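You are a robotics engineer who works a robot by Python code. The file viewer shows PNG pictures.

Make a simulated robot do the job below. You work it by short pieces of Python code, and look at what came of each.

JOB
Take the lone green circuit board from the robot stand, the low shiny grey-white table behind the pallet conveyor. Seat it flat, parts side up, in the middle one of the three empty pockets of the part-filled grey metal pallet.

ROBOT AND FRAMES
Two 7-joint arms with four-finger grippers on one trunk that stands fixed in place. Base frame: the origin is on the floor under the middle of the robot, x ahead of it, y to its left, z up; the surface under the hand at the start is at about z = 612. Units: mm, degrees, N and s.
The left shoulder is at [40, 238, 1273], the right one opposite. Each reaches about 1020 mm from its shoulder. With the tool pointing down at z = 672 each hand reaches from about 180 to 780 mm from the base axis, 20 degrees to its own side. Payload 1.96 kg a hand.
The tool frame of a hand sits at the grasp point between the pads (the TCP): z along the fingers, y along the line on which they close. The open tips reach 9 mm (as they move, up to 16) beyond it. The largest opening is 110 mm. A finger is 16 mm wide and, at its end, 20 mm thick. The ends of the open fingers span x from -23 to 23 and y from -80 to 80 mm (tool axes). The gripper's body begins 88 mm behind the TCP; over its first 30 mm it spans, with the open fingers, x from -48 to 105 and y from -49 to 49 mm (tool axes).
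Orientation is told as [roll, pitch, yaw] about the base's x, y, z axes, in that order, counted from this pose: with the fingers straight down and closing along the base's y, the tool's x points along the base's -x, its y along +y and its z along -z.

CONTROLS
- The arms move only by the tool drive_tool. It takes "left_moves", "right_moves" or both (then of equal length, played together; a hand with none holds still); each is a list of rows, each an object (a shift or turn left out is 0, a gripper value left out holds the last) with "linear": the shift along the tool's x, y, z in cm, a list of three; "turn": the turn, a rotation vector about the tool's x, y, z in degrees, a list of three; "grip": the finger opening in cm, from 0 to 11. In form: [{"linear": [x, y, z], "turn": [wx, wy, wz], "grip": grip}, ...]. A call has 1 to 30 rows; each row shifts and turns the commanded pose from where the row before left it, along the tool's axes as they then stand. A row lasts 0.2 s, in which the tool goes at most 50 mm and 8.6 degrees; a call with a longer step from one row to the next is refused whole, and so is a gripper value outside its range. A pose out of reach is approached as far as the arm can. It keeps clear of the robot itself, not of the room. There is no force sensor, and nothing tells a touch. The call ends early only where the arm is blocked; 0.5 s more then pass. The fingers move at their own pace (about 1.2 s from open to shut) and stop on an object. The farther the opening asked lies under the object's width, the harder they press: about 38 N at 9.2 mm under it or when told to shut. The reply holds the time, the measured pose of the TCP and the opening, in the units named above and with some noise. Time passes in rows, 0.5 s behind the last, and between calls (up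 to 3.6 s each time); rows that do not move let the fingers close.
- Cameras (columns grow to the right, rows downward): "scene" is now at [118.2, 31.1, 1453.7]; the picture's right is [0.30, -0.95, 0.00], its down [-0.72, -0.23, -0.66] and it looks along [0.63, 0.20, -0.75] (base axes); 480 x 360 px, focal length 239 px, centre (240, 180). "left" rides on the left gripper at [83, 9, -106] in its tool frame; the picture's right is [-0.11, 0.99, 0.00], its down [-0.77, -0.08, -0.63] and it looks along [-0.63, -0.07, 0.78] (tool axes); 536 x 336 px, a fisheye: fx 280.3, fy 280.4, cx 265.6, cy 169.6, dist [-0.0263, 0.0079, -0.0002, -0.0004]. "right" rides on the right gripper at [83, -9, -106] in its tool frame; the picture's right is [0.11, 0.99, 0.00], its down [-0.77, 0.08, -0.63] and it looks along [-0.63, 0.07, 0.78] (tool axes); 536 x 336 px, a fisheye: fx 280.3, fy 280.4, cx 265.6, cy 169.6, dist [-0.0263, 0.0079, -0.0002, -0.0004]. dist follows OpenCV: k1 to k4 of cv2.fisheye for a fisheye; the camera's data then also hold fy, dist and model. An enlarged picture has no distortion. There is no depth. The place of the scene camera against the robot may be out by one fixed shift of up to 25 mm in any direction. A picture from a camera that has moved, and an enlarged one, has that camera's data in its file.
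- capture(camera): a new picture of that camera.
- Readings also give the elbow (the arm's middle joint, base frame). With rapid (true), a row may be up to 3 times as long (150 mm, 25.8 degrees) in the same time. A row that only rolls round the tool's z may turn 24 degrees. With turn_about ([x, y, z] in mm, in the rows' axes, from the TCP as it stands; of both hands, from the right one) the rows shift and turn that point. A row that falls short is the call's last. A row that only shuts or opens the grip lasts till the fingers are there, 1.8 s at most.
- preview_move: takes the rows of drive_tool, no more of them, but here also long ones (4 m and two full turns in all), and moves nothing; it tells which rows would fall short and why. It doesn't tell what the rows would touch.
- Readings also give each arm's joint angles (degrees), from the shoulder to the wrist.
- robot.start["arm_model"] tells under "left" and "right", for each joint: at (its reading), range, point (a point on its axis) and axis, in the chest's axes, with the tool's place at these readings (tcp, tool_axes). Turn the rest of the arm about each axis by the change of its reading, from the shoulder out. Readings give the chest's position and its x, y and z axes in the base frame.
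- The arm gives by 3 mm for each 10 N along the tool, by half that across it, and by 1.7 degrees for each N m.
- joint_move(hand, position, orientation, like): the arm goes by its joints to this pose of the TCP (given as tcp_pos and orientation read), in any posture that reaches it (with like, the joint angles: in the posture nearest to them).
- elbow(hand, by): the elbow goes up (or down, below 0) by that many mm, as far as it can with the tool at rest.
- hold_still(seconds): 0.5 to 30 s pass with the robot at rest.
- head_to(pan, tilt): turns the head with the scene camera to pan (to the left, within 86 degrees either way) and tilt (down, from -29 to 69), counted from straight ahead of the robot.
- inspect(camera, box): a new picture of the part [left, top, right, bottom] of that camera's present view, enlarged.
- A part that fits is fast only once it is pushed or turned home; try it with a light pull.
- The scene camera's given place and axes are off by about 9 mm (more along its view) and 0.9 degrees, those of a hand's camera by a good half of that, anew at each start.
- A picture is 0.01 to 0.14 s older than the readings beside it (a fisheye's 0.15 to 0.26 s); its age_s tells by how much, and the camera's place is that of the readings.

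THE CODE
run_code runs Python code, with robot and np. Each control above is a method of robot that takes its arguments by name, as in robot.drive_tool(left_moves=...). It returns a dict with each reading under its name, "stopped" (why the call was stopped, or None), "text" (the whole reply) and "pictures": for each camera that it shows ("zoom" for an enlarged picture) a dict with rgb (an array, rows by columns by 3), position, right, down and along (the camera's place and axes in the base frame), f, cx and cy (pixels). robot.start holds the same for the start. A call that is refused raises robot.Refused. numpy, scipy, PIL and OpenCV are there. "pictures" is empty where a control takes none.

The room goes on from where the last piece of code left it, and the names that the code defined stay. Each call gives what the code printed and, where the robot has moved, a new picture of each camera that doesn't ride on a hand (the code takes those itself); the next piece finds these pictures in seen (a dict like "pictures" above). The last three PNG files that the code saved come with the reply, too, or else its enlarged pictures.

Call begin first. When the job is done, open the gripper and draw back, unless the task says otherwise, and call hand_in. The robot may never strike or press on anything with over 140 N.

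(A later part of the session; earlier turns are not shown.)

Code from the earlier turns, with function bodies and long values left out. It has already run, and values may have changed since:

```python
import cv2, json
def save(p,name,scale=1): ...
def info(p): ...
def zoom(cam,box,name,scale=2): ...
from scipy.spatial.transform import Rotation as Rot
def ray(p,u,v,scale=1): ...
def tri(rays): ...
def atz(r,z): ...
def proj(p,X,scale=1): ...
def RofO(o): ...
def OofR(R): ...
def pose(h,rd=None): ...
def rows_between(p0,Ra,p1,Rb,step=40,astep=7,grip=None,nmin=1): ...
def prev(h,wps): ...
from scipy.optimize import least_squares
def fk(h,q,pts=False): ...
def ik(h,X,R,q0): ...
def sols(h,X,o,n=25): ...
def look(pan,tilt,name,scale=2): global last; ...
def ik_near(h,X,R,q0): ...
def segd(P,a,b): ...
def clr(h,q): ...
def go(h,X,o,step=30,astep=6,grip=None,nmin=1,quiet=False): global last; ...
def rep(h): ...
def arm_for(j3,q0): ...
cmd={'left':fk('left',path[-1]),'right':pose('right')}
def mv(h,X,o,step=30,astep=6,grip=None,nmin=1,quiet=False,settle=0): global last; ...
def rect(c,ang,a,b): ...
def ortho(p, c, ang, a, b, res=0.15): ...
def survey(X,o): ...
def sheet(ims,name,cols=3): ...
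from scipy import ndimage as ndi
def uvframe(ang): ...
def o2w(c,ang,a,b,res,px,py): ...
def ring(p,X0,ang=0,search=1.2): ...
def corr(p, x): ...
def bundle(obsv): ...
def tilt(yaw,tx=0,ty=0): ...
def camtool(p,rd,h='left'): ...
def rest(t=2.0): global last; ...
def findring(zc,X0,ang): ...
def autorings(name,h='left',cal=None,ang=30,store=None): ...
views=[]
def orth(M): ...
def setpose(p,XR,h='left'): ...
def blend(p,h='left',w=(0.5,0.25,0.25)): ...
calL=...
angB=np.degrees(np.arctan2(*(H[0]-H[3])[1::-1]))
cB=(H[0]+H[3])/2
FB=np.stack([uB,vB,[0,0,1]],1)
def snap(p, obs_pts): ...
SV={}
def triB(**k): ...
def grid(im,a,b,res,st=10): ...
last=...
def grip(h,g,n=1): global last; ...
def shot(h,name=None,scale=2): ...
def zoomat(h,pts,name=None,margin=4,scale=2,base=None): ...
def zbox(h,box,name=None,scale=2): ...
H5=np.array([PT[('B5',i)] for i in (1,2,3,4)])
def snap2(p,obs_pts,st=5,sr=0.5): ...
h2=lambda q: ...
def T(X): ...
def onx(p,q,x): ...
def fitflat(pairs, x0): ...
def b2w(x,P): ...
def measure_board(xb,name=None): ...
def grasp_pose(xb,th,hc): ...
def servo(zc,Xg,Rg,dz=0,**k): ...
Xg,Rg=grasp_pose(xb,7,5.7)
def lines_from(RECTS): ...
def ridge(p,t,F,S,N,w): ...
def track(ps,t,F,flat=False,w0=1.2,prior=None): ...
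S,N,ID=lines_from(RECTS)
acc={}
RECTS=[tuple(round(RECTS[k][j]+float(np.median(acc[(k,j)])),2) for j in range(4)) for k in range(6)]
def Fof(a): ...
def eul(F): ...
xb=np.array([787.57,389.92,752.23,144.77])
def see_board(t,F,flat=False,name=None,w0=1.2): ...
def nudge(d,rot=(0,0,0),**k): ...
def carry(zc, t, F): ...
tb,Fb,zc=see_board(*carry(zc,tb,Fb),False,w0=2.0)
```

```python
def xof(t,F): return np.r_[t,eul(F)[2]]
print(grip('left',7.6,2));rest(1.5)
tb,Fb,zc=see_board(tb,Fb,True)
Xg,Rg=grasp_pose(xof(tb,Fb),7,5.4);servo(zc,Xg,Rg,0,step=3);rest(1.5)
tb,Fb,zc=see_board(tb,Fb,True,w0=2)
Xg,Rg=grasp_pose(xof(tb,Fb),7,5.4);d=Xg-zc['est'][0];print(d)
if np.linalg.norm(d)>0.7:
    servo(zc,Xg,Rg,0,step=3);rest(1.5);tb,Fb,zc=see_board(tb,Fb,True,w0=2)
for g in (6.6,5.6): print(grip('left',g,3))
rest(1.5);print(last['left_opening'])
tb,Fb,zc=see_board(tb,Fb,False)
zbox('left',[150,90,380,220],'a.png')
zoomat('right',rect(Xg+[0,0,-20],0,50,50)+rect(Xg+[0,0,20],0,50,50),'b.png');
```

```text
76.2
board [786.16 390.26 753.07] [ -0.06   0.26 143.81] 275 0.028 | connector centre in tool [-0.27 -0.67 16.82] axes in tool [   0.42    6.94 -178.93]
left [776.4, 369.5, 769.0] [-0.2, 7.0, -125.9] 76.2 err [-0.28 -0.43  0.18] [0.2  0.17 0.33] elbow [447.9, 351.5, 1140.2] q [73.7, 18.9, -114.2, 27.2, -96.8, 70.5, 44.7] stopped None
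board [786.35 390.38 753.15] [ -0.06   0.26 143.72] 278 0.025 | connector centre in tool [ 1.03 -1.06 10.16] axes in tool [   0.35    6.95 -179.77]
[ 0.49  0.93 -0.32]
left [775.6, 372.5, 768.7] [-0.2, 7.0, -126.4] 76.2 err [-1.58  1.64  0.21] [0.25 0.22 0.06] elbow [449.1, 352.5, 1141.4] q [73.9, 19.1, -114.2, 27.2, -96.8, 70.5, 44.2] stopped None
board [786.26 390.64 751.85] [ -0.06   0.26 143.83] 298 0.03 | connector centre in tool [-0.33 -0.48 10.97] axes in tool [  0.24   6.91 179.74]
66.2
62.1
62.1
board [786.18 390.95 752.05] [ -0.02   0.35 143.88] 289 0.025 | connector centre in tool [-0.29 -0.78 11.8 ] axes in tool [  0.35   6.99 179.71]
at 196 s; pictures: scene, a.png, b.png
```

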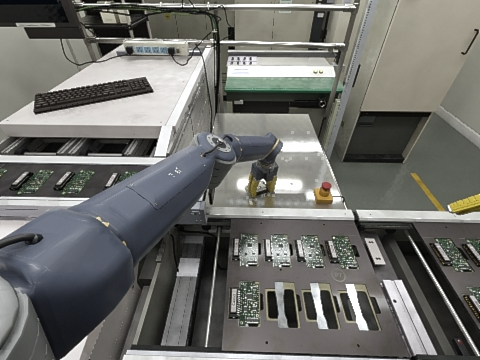

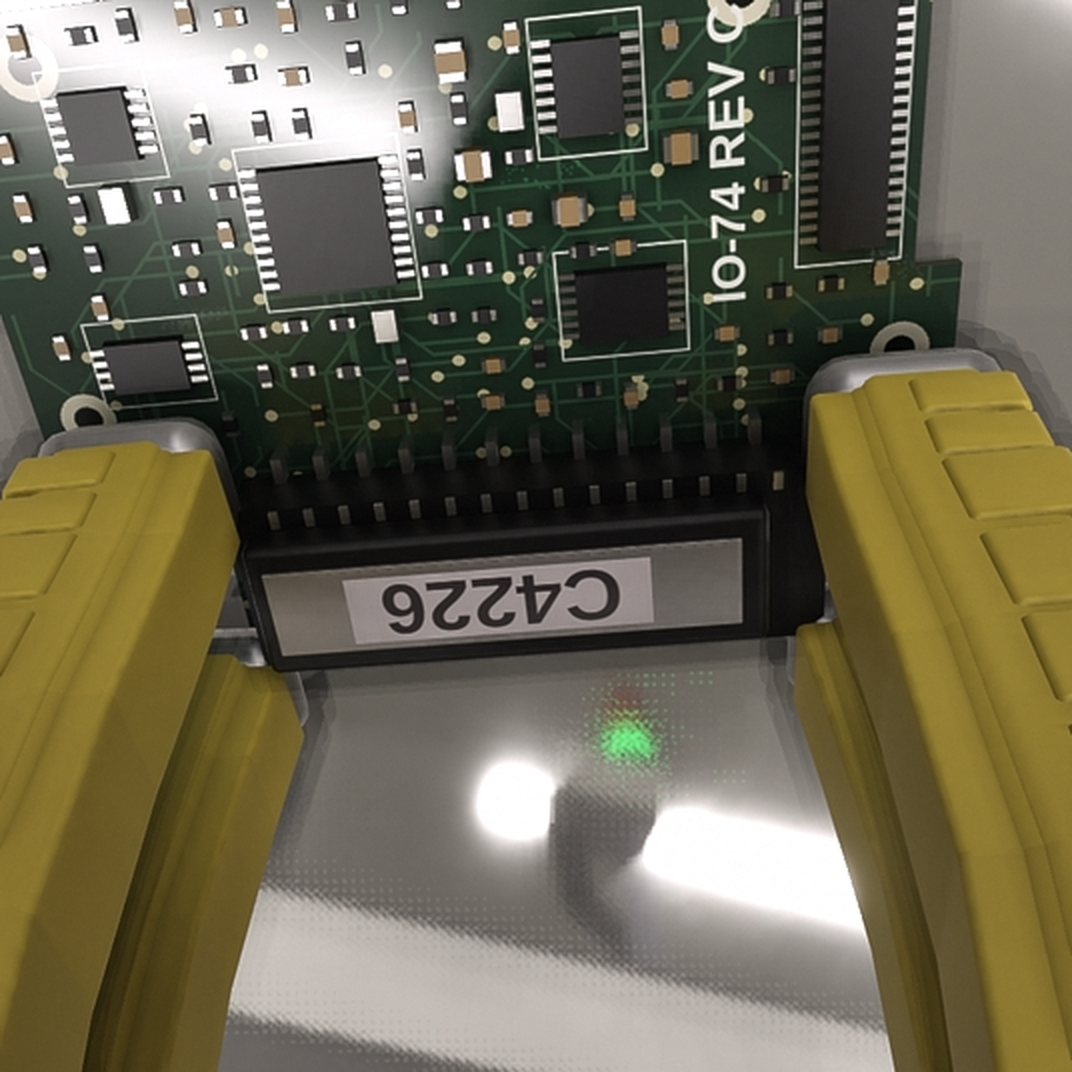

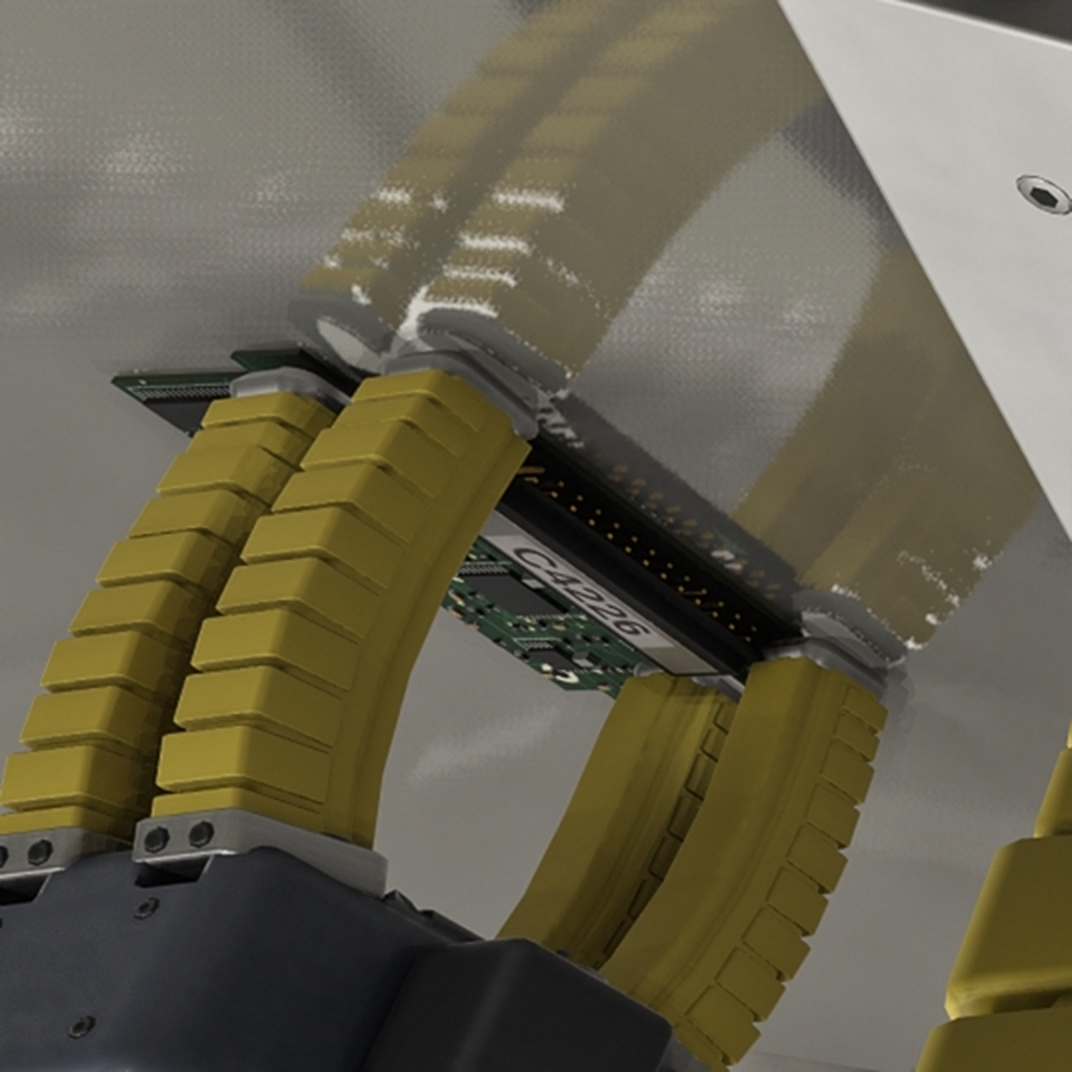

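```python
nudge([-3,0,9],step=3);rest(1.5)
tb,Fb,zc=see_board(*carry(zc,tb,Fb),False,w0=2.0)
zbox('left',[150,90,380,220],'a.png')
zoomat('right',rect(Xg+[0,0,-20],0,50,50)+rect(Xg+[0,0,20],0,50,50),'b.png');
```

```text
left [773.6, 370.3, 777.3] [-0.2, 6.9, -126.4] 85.4 err [-0.58 -0.56 -0.19] [0.17 0.28 0.06] elbow [446.4, 365.8, 1148.8] q [75.3, 20.7, -114.8, 31.5, -97.7, 70.4, 46.9] stopped None
board [784.33 391.68 762.05] [  2.34  -7.83 143.29] 121 0.032 | connector centre in tool [ 2.04 -0.63  9.93] axes in tool [ -7.85   9.34 179.97]
at 199 s; pictures: scene, a.png, b.png
```

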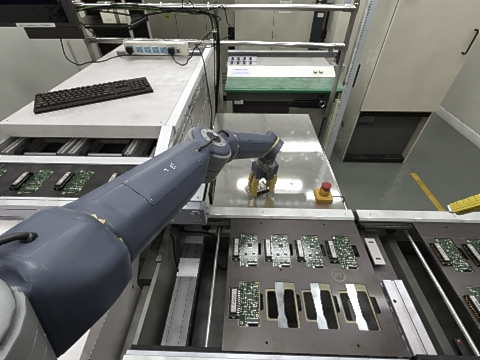

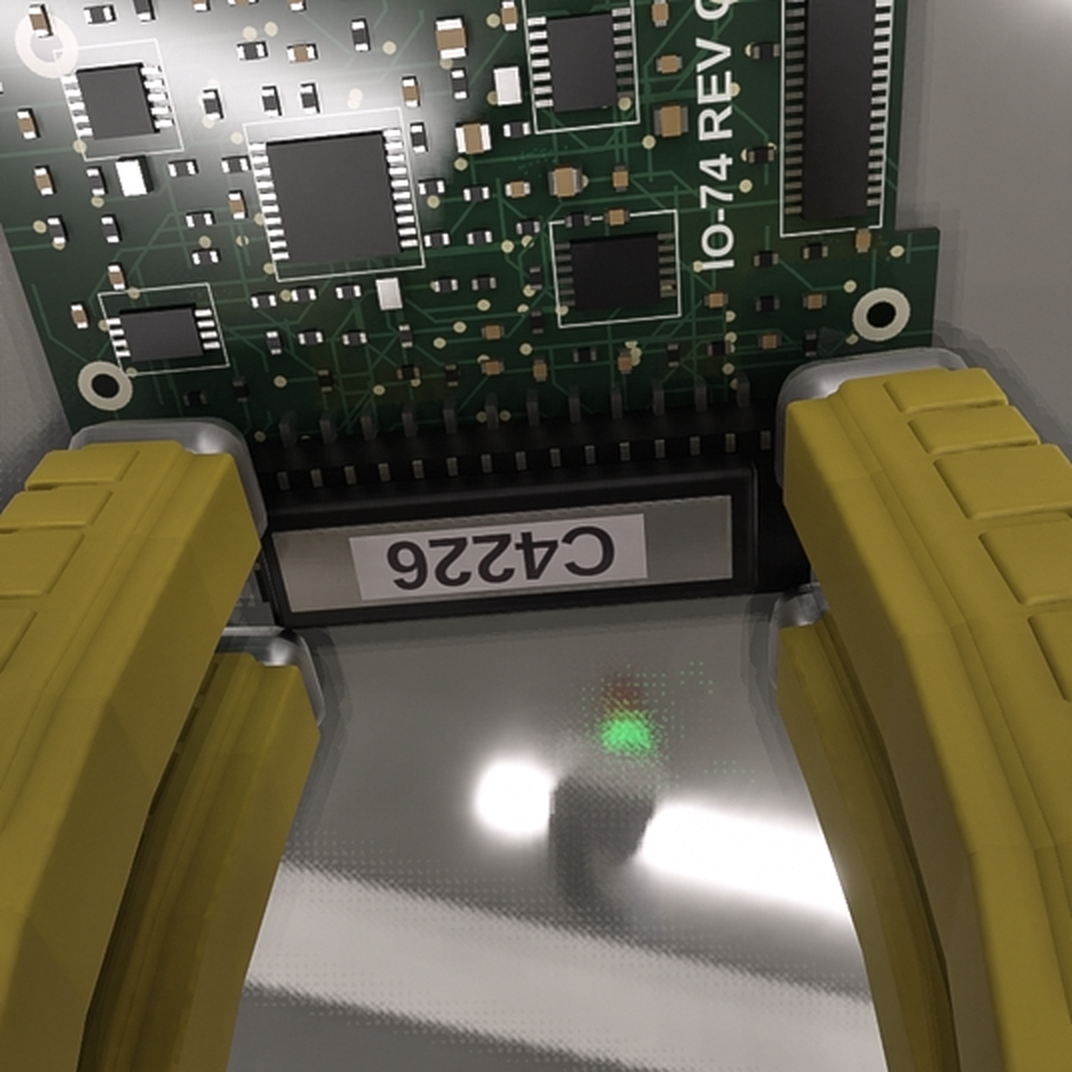

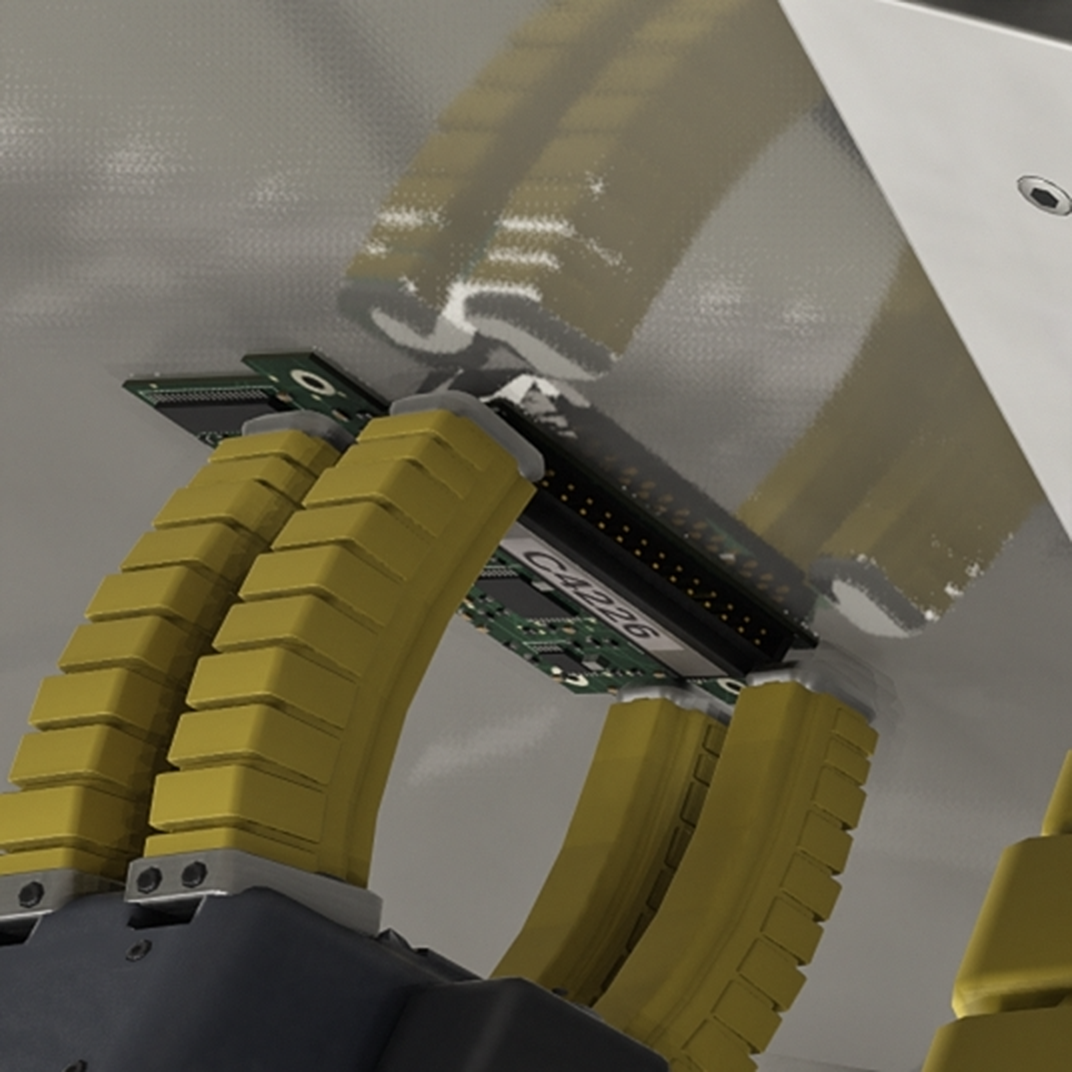

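```python
print(last['left_opening'])
print(grip('left',7.8,2));nudge([0,0,10],step=5);rest(1.5)
xb,pairs,zc=measure_board(np.array([783.5,391.5,752.3,144.]))
tb,Fb,zc=see_board(xb[:3],Fof(xb[3]),True)
def grasp_pose1(xb,th,ztip,yc=18.5):
    R=tilt(xb[3]+90,0,th);return b2w(xb,[-3.2,yc,ztip])-R@np.array([15,-0.7,14.]),R
for th in (0,1,2):
    Xg,Rg=grasp_pose1(xof(tb,Fb),th,0);print(th,Xg,np.linalg.norm(Xg-Rg[:,2]*228-[40.2,239.1,1273.1]))
Xg,Rg=grasp_pose1(xof(tb,Fb),1.5,0.2)
servo(zc,Xg,Rg,20,step=5,astep=2);rest()
tb,Fb,zc=see_board(tb,Fb,True,w0=2)
Xg,Rg=grasp_pose1(xof(tb,Fb),1.5,0.2)
servo(zc,Xg,Rg,6,step=4);rest()
tb,Fb,zc=see_board(tb,Fb,True,w0=2);Xg,Rg=grasp_pose1(xof(tb,Fb),1.5,0.2);print('to go',Xg-zc['est'][0])
shot('left','a.png')
zoomat('right',rect(Xg+[0,0,-20],0,50,50)+rect(Xg+[0,0,20],0,50,50),'b.png');
```

```text
57.2
78.8
left [774.2, 371.0, 789.1] [-0.2, 7.0, -126.4] 78.8 err [0.02 0.14 1.61] [0.25 0.22 0.06] elbow [449.9, 375.4, 1163.9] q [76.7, 21.9, -115.3, 34.5, -98.3, 70.8, 48.4] stopped None
[(1, 3.14, 66), (2, 3.06, 15), (3, 3.17, 64), (4, 3.17, 67)] [784.7  390.85 751.88 143.89] 0.06
board [784.69 390.93 752.03] [  0.     0.   143.94] 276 0.025 | connector centre in tool [-1.45 -0.5  30.08] axes in tool [ -0.05   7.01 179.68]
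0 [768.12 361.55 766.03] 789.1368327415139
1 [767.98 361.35 765.77] 786.4275533369604
2 [767.84 361.16 765.5 ] 783.761909860941
left [766.9, 361.8, 786.3] [0.1, 1.4, -126.1] 78.8 err [-0.76  0.58  0.74] [-0.01  0.03  0.  ] elbow [447.4, 367.1, 1153.4] q [75.3, 20.8, -112.8, 29.5, -94.1, 75.0, 41.0] stopped None
board [784.64 390.57 752.51] [  0.     0.   143.88] 282 0.026 | connector centre in tool [12.8  -0.36 28.28] axes in tool [  -0.17    1.51 -179.88]
left [766.5, 360.7, 772.9] [-0.1, 1.5, -126.2] 78.8 err [-1.45  0.09  1.17] [ 0.1  -0.02  0.03] elbow [448.6, 351.3, 1135.4] q [73.5, 18.6, -112.3, 24.7, -93.5, 75.2, 38.2] stopped None
board [784.64 391.21 752.54] [  0.     0.   143.94] 274 0.01 | connector centre in tool [14.32 -1.12 14.6 ] axes in tool [  0.03   1.52 179.84]
to go [ 0.34  0.79 -6.11]
at 208 s; pictures: scene, a.png, b.png
```

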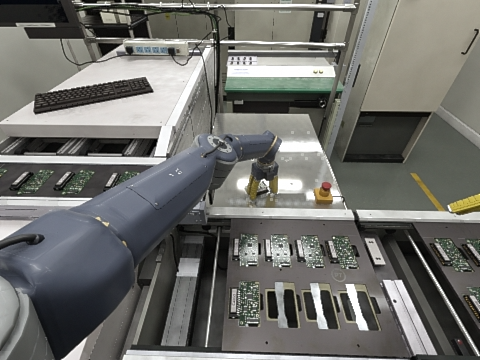

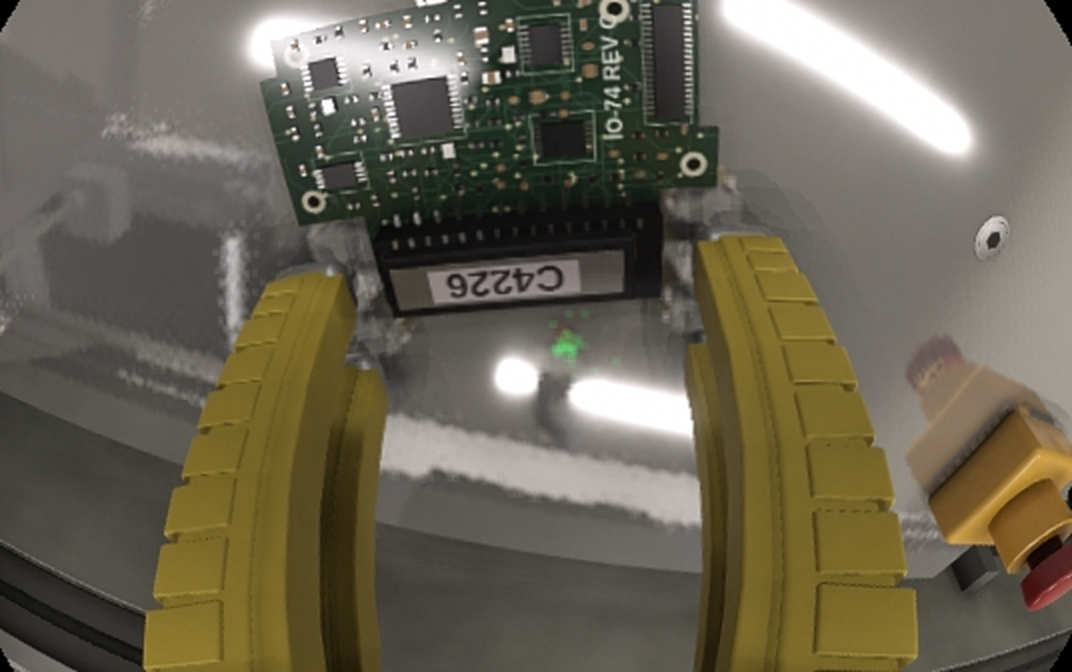

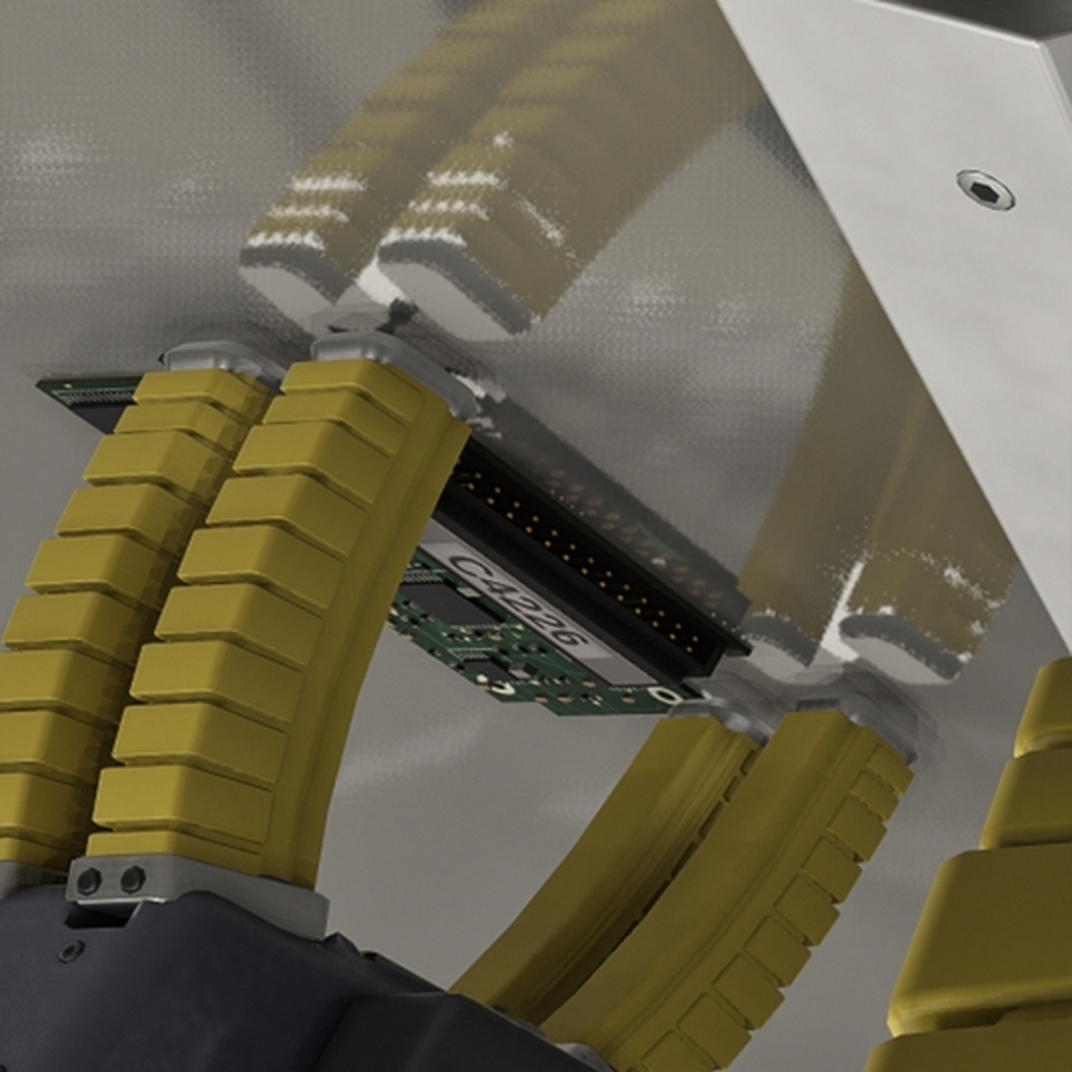

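```python
servo(zc,Xg,Rg,0,step=2);rest()
tb,Fb,zc=see_board(tb,Fb,True,w0=2);Xg,Rg=grasp_pose1(xof(tb,Fb),1.5,0.2);d=Xg-zc['est'][0];print('to go',d)
if abs(d[2])>0.5:
    nudge([0,0,d[2]]);rest();tb,Fb,zc=see_board(tb,Fb,True,w0=2)
for g in (6.9,6.4,5.8): 
    o=grip('left',g,3);rest(1);print(g,o,last['left_opening'])
tb,Fb,zc=see_board(tb,Fb,False)
zbox('left',[150,70,380,220],'a.png')
zoomat('right',rect(Xg+[0,0,-20],0,50,50)+rect(Xg+[0,0,20],0,50,50),'b.png');
```

```text
left [768.2, 360.3, 766.0] [-0.1, 1.5, -126.3] 78.8 err [-0.1  -1.09  0.38] [ 0.13 -0.   -0.23] elbow [445.2, 337.5, 1129.4] q [72.2, 16.7, -111.8, 19.8, -92.7, 75.7, 35.1] stopped None
board [784.1  390.94 753.07] [  0.     0.   144.01] 298 0.03 | connector centre in tool [13.35 -1.7   7.55] axes in tool [  0.04   1.47 179.84]
to go [-0.8  0.2  0.9]
left [768.3, 361.6, 765.5] [-0.1, 1.5, -126.3] 78.8 err [ 0.    0.21 -1.02] [ 0.13 -0.   -0.23] elbow [446.9, 330.2, 1126.3] q [71.9, 16.1, -111.7, 18.3, -92.5, 76.1, 34.0] stopped None
board [783.67 391.04 753.04] [  0.   0. 144.] 297 0.028 | connector centre in tool [12.42 -2.05  7.54] axes in tool [  0.03   1.48 179.85]
6.9 69.5 69.5
6.4 67.1 67.1
5.8 64.9 64.9
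board [784.4  390.67 752.66] [  0.04   0.56 144.58] 140 0.012 | connector centre in tool [12.81 -1.78  8.9 ] axes in tool [  0.77   1.63 179.25]
at 221 s; pictures: scene, a.png, b.png
```

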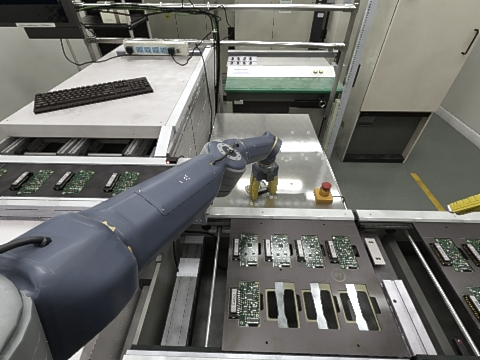

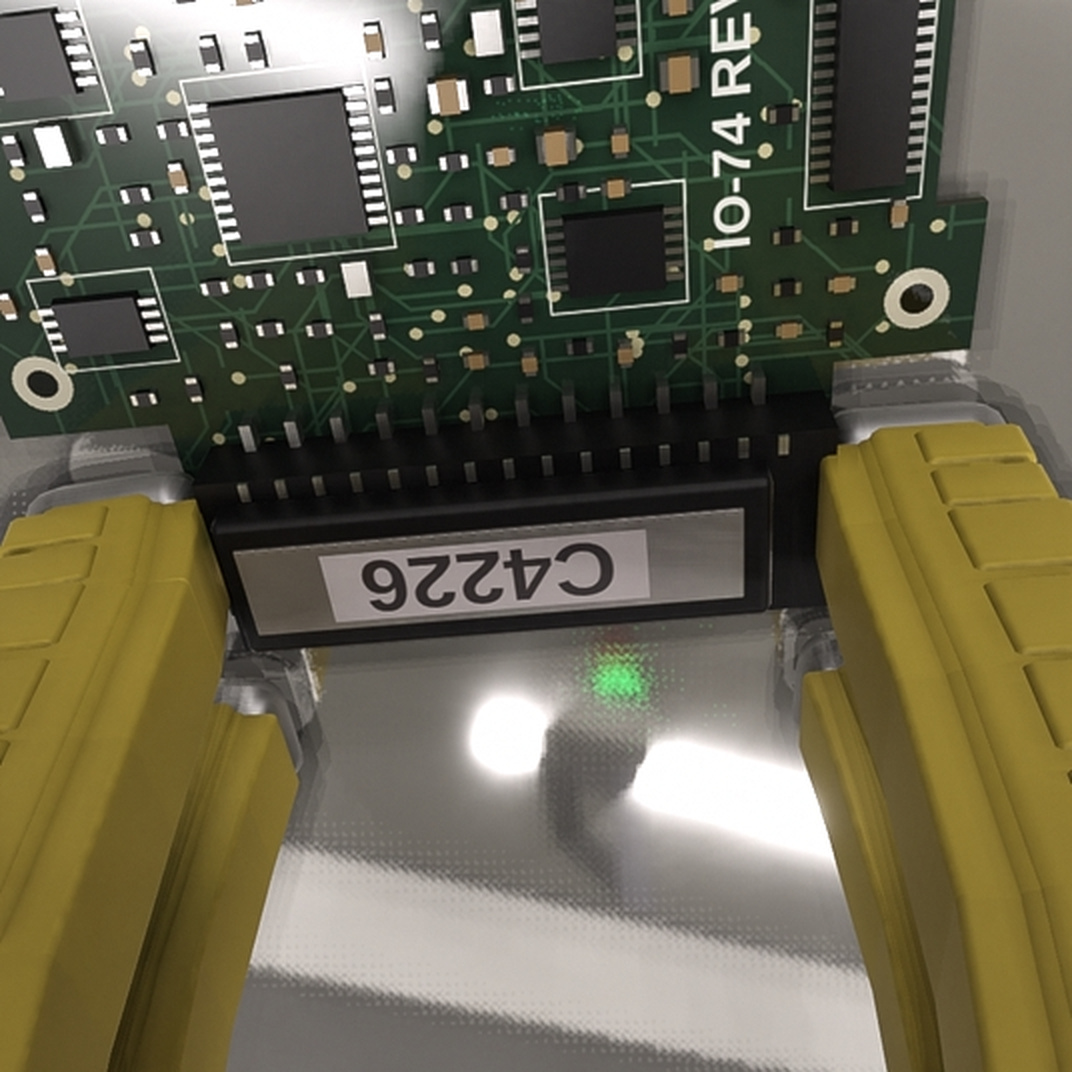

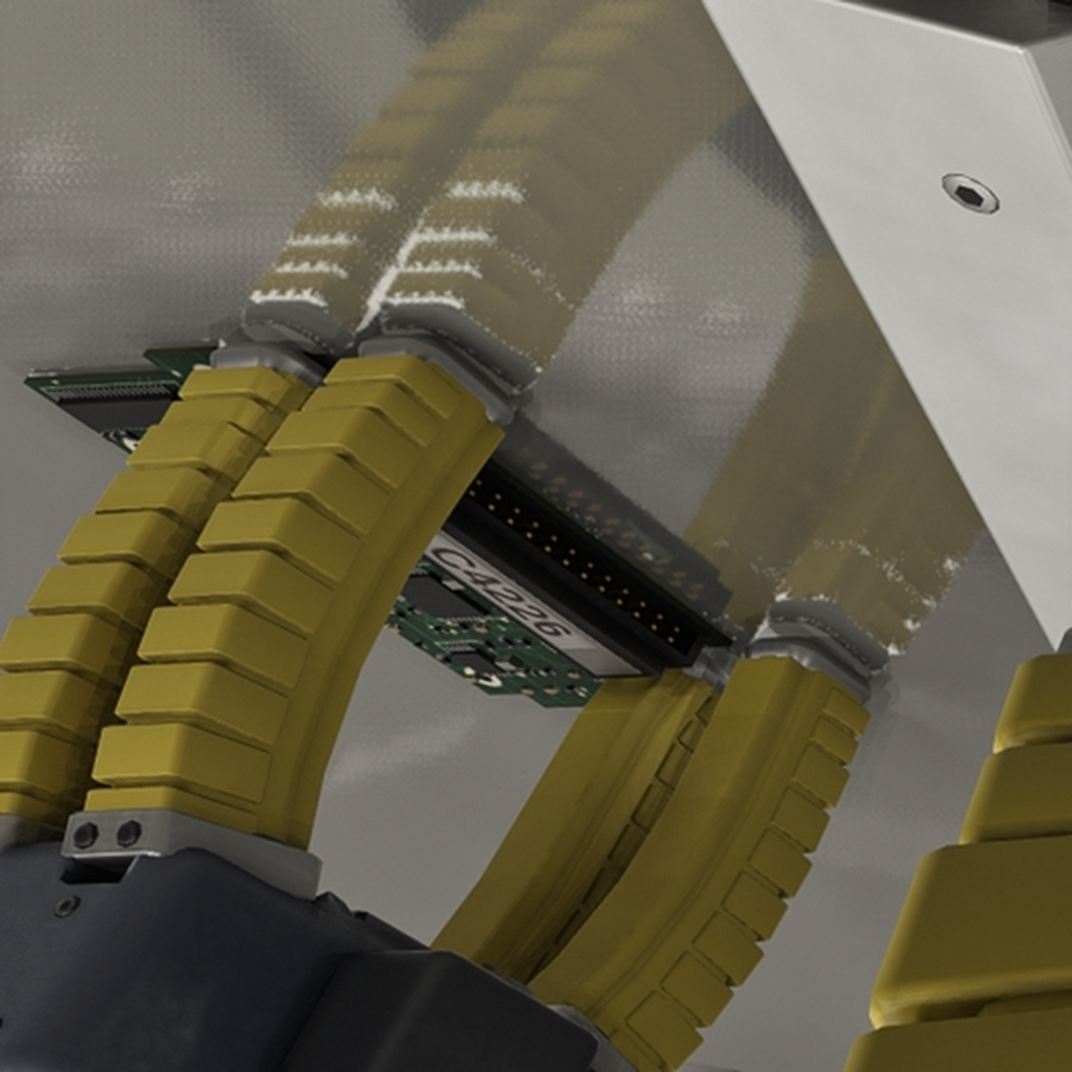

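```python
nudge([-4,-1,9],step=2.5);rest(1.5)
tb,Fb,zc=see_board(*carry(zc,tb,Fb),False,w0=2.0);print(last['left_opening'])
zbox('left',[150,70,380,220],'a.png')
zoomat('right',rect(Xg+[0,0,-20],0,50,50)+rect(Xg+[0,0,20],0,50,50),'b.png');
```

```text
left [765.1, 360.7, 776.0] [-0.2, 1.6, -126.2] 64.9 err [0.8  0.31 0.48] [ 0.27  0.02 -0.13] elbow [447.1, 359.1, 1149.0] q [74.3, 19.8, -112.8, 27.5, -94.1, 74.8, 40.0] stopped None
board [781.07 389.87 761.12] [ -0.03   0.63 144.59] 297 0.027 | connector centre in tool [12.83 -0.76  9.04] axes in tool [  0.72   1.44 179.28]
64.9
at 223 s; pictures: scene, a.png, b.png
```

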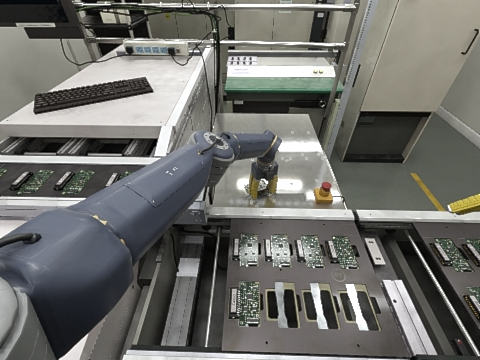

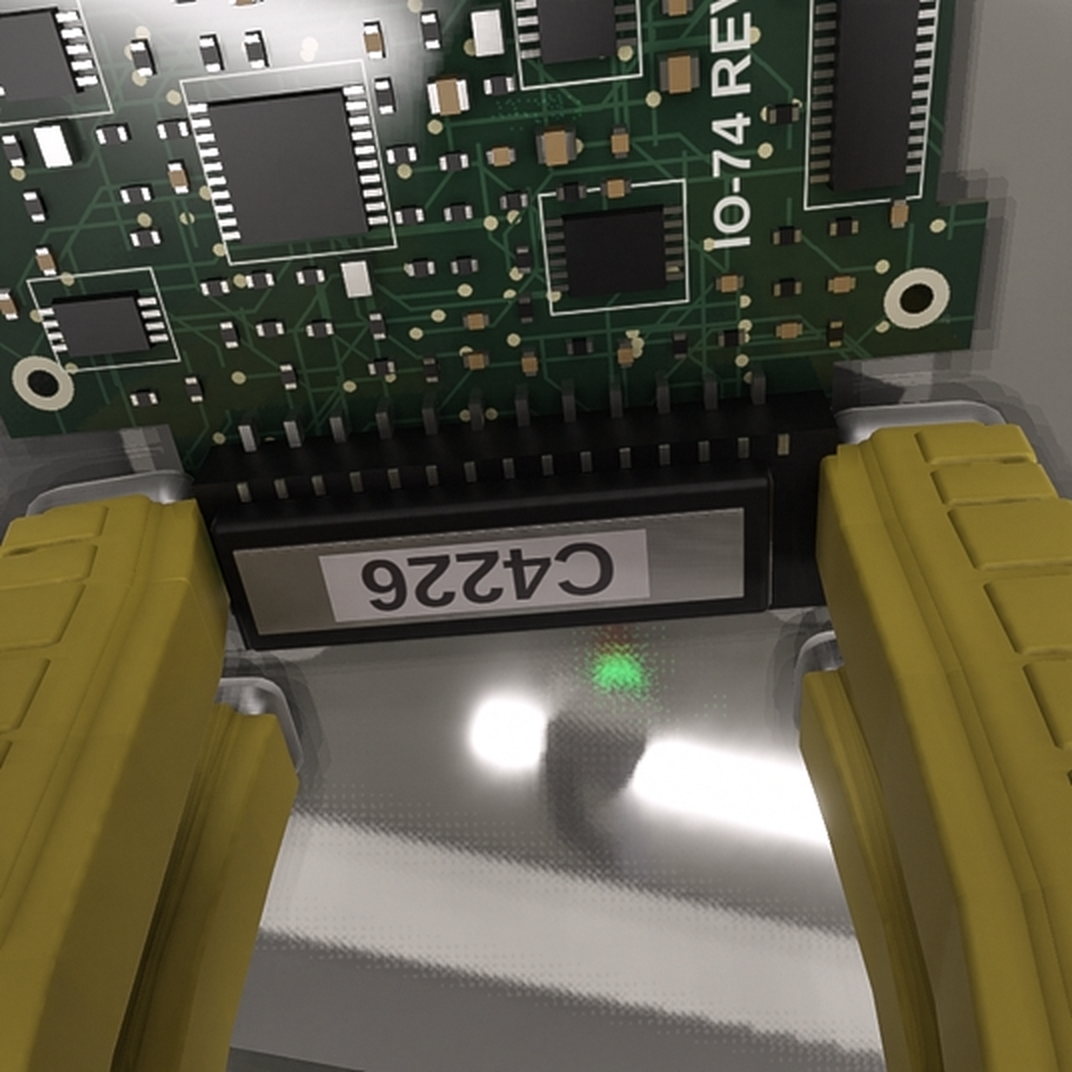

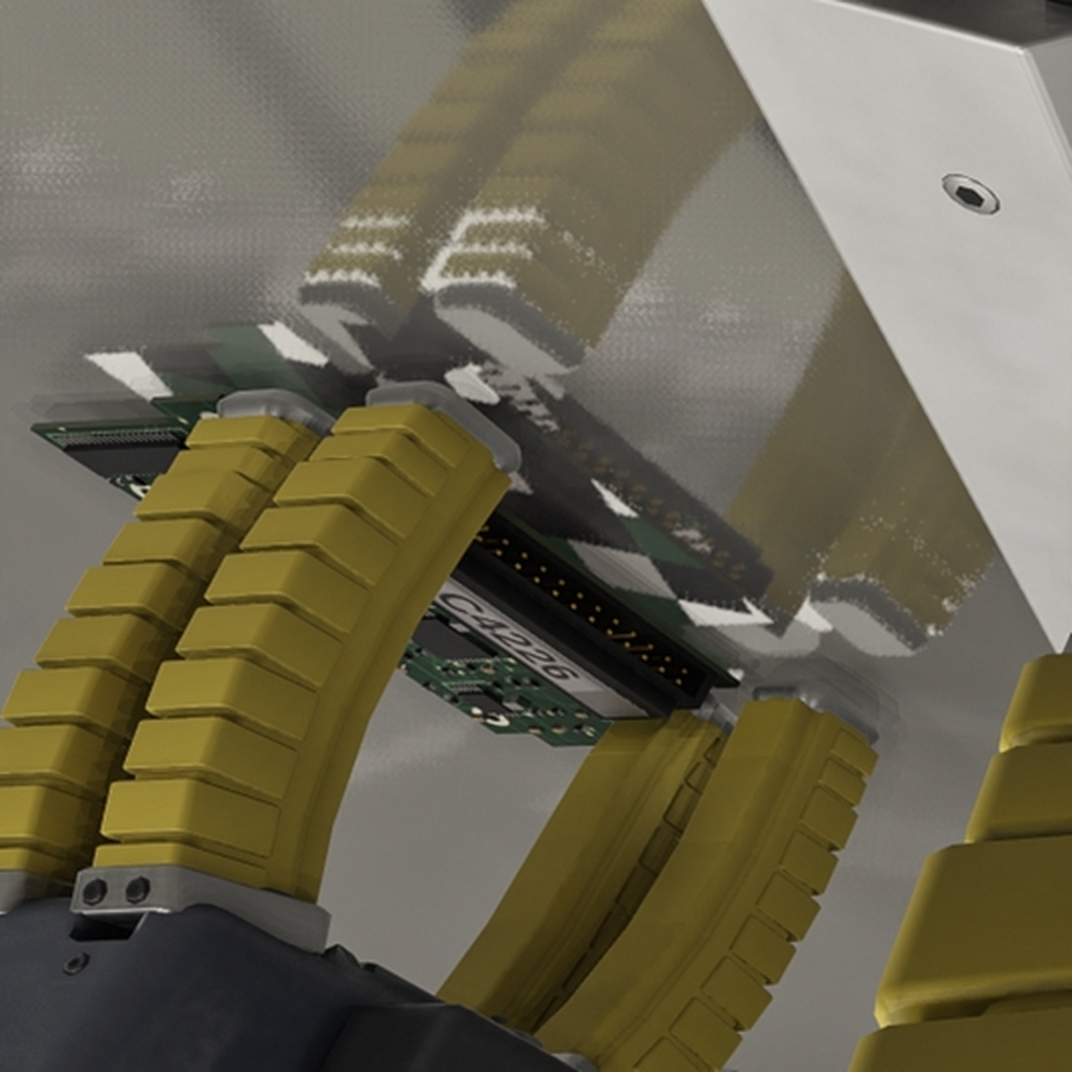

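```python
def inhand(zc,t,F):
    Xe,Re=zc['est'];return Re.T@(t-Xe),Re.T@F
def see_held(name=None):
    global tb,Fb,zc,TH,FH
    b=shot('left');Xe,Re=b['est']
    tb,Fb,zc=see_board(Xe+Re@TH,Re@FH,False,name=name,w0=1.2);TH,FH=inhand(zc,tb,Fb)
TH,FH=inhand(zc,tb,Fb)
rest(10);see_held()
nudge([-10,-5,30],step=5);rest(1.5);see_held();print(last['left_opening'])
```

```text
board [781.05 389.9  761.07] [  0.01   0.62 144.59] 296 0.029 | connector centre in tool [12.83 -0.78  9.07] axes in tool [  0.71   1.49 179.28]
left [754.3, 357.0, 803.7] [-0.2, 1.6, -126.2] 64.9 err [ 0.    1.61 -1.82] [ 0.27  0.02 -0.13] elbow [443.5, 400.9, 1177.1] q [78.7, 25.1, -114.4, 41.4, -96.8, 74.1, 48.7] stopped None
board [770.86 384.67 790.34] [ -0.08   0.61 144.57] 297 0.013 | connector centre in tool [12.83 -0.78  9.11] axes in tool [  0.71   1.43 179.28]
64.9
at 237 s; pictures: scene, 380_zoom.png, 385_zoom.png
```

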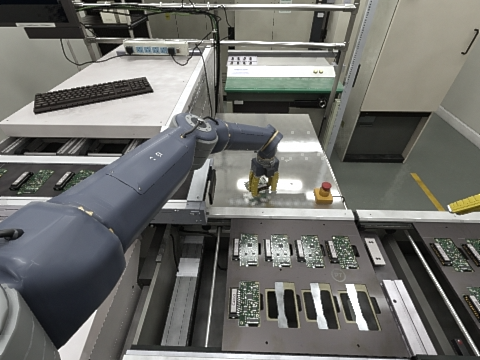

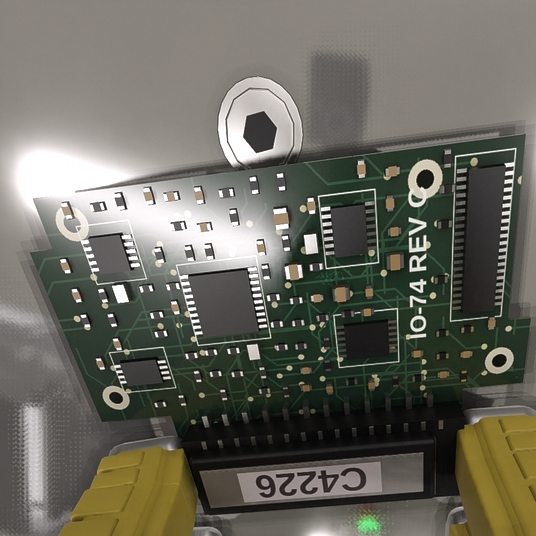

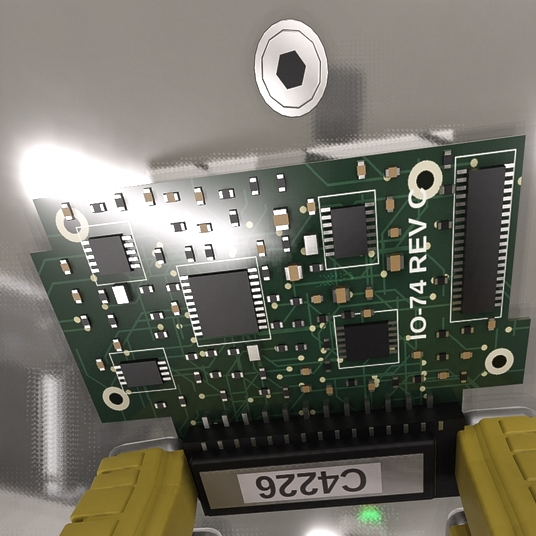

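```python
def tool_for(t,F):
    R=F@FH.T;return t-R@TH,R
c5=(H5[0]+H5[3])/2;angP=30.45;uP,vP=uvframe(angP)
cP=c5+vP*((cB-c5)@vP);cP[2]=849.4;print(cP,(cB-c5)@uP,(cB-c5)@vP)
mv('left',(745,345,945),cmd['left'][1],step=9);rest(1);see_held()
X,R=tool_for(np.array([590,190,935.]),Fof(90));mv('left',X,R,step=10,astep=2.5);rest(1);see_held()
X,R=tool_for(cP+[0,0,65],Fof(angP));mv('left',X,R,step=10,astep=2.5);rest(2);see_held()
shot('left','a.png');shot('right','b.png')
last=robot.head_to(pan=5,tilt=58)
```

```text
[417.96  29.34 849.4 ] 148.26362598961884 -183.20972004731195
left [743.8, 344.2, 944.7] [-0.2, 1.5, -126.2] 64.9 err [-1.2 -0.8 -0.3] [ 0.19  0.08 -0.13] elbow [435.6, 445.1, 1282.1] q [93.4, 31.8, -116.8, 60.0, -100.0, 83.0, 55.2] stopped None
board [760.61 373.48 930.33] [ -0.02   0.6  144.6 ] 301 0.029 | connector centre in tool [12.82 -0.8   9.12] axes in tool [  0.72   1.47 179.28]
left [555.4, 186.5, 949.1] [-0.9, 1.7, 179.1] 64.9 err [-1.54  0.25 -0.38] [ 0.16 -0.24 -0.16] elbow [415.3, 467.4, 1325.3] q [100.5, 34.4, -120.5, 108.3, -112.5, 76.0, 50.0] stopped None
board [589.24 190.07 934.64] [-0.05 -0.03 90.  ] 295 0.022 | connector centre in tool [12.84 -0.81  9.1 ] axes in tool [  0.73   1.5  179.28]
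left [396.3, 56.4, 926.1] [-1.0, 1.2, 119.5] 64.9 err [-1.65  0.45 -2.75] [ 0.38 -0.07 -0.21] elbow [464.9, 343.0, 1331.6] q [100.6, 17.2, -124.1, 128.5, -123.0, 70.1, 32.5] stopped None
board [417.1   30.02 913.3 ] [ 0.17 -0.02 30.42] 299 0.023 | connector centre in tool [12.84 -0.8   9.08] axes in tool [  0.79   1.54 179.28]
at 256 s; pictures: scene, a.png, b.png
```

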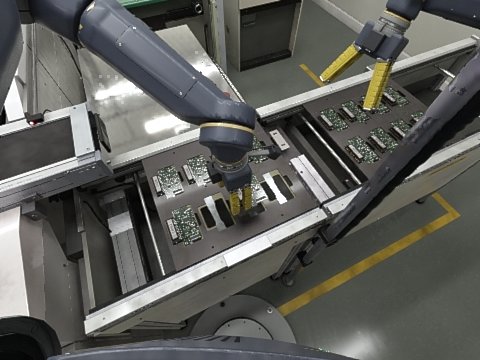

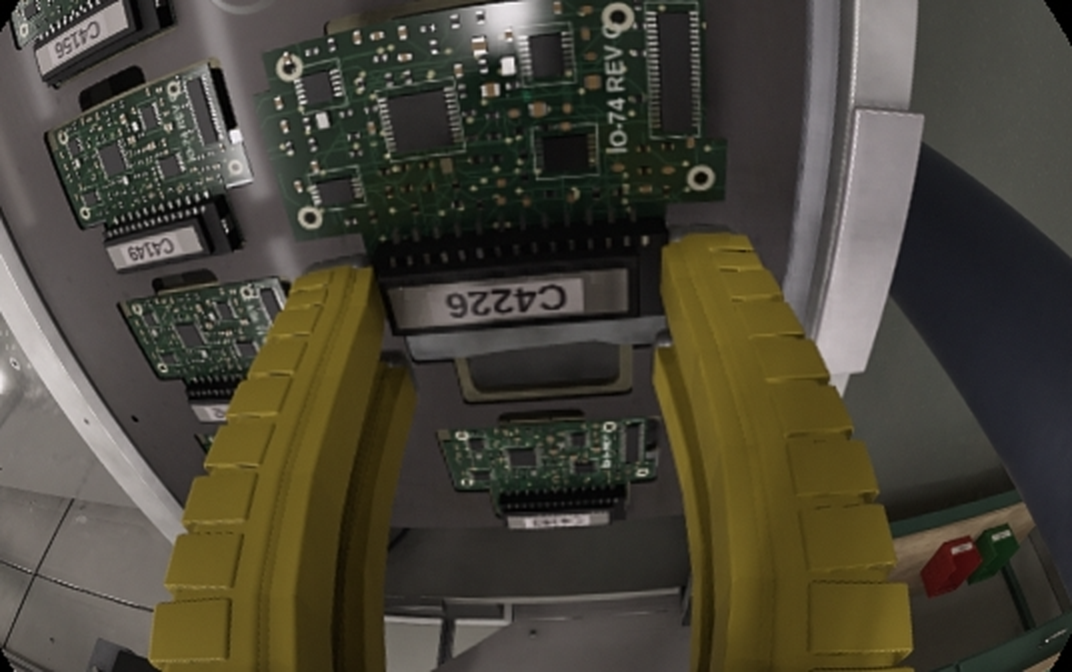

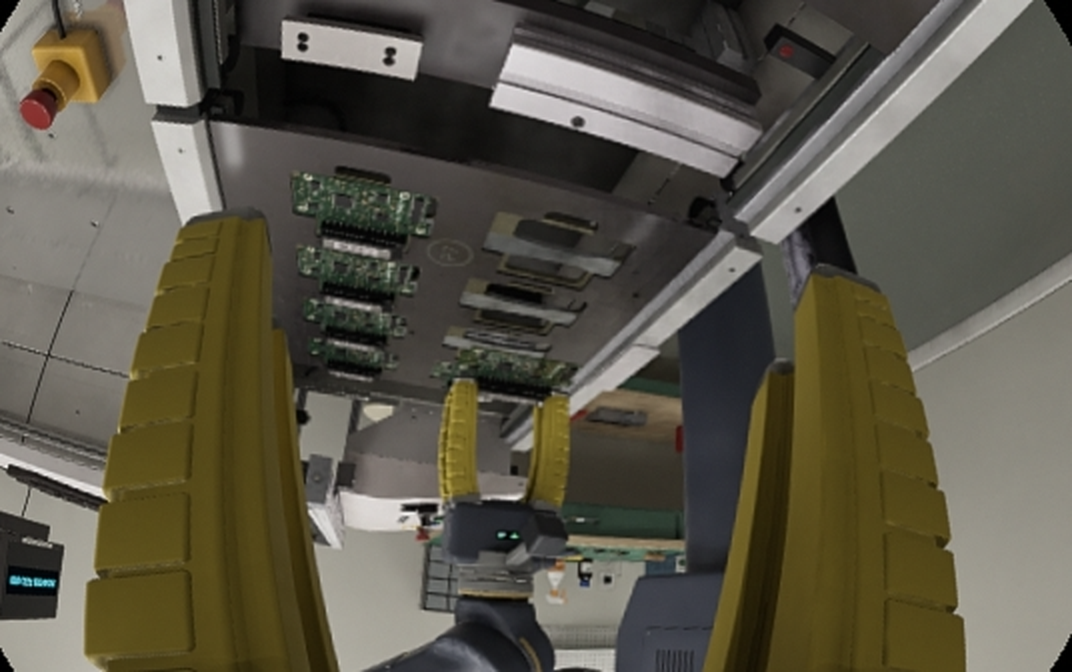

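```python
def samecam(p,ref):
    q=dict(p)
    for k in('position','right','down','along'): q[k]=ref[k]
    return q
def regist(p,t,F,t_true,F_true):
    # move the camera so that an object measured at (t,F) comes to lie at (t_true,F_true)
    D=F_true@F.T;q=dict(p);q['position']=t_true+D@(p['position']-t)
    for k in('right','down','along'): q[k]=D@p[k]
    return q
PV={}
for i,v in enumerate(views):
    if v['board'] is None or v['pocket'] is None: continue
    zb=corr(v['board'],calL);t,F,n,e=track([zb],cB,FB,True,1.5)
    print(i,t-cB,eul(F)[2]-angB,n,round(e,3))
    if n>200: PV[i]=regist(corr(v['pocket'],calL),t,F,cB,FB)
def draw(im,a,b,res,poly,col):
    P=np.array([[(x+a)/res,(b-y)/res] for x,y in np.array(poly)[:,:2]]);cv2.polylines(im,[np.round(P*16).astype(np.int32)],True,col,1,cv2.LINE_AA,4);return im
RIM=np.array([[-53,7,0],[-39,7,0],[-39,33,0],[35,33,0],[35,7,0],[53,7,0],[53,-43,0],[-53,-43,0]],float)
def gam(im,g=0.6): return (255*(im/255.)**g).astype(np.uint8)
ims=[draw(gam(ortho(PV[i],cP+[0,0,1.3]-5*vP,angP,60,48,0.15)),60,48,0.15,RIM+[0,5,0],(255,0,0)) for i in (2,3,5,6,8,9)]
sheet(ims[:4],'a.png',2);sheet(ims[4:],'b.png',2)
```

```text
0 [-0.1  0.3  0.1] -0.11865883705947411 256 0.017
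1 [-0.11  0.45 -0.73] 0.0434090909882876 273 0.028
2 [-0.04 -0.44  0.95] 0.003408385515648149 273 0.017
3 [-0.09 -0.03 -0.02] 0.14228281763124784 261 0.05
4 [ 1.12  0.39 -1.27] 0.1299839024537306 293 0.028
5 [ 0.48 -0.52 -0.3 ] -0.07714364542430019 299 0.031
6 [-0.72  0.52 -0.38] -0.05659410636611639 232 0.026
7 [ 0.26 -0.72  0.31] -0.1945633208226809 259 0.024
8 [-0.13  0.66  0.29] -0.022956491877742735 245 0.016
9 [-0.05 -0.05  0.02] -0.12653850527304655 304 0.026
at 256 s; pictures: a.png, b.png
```

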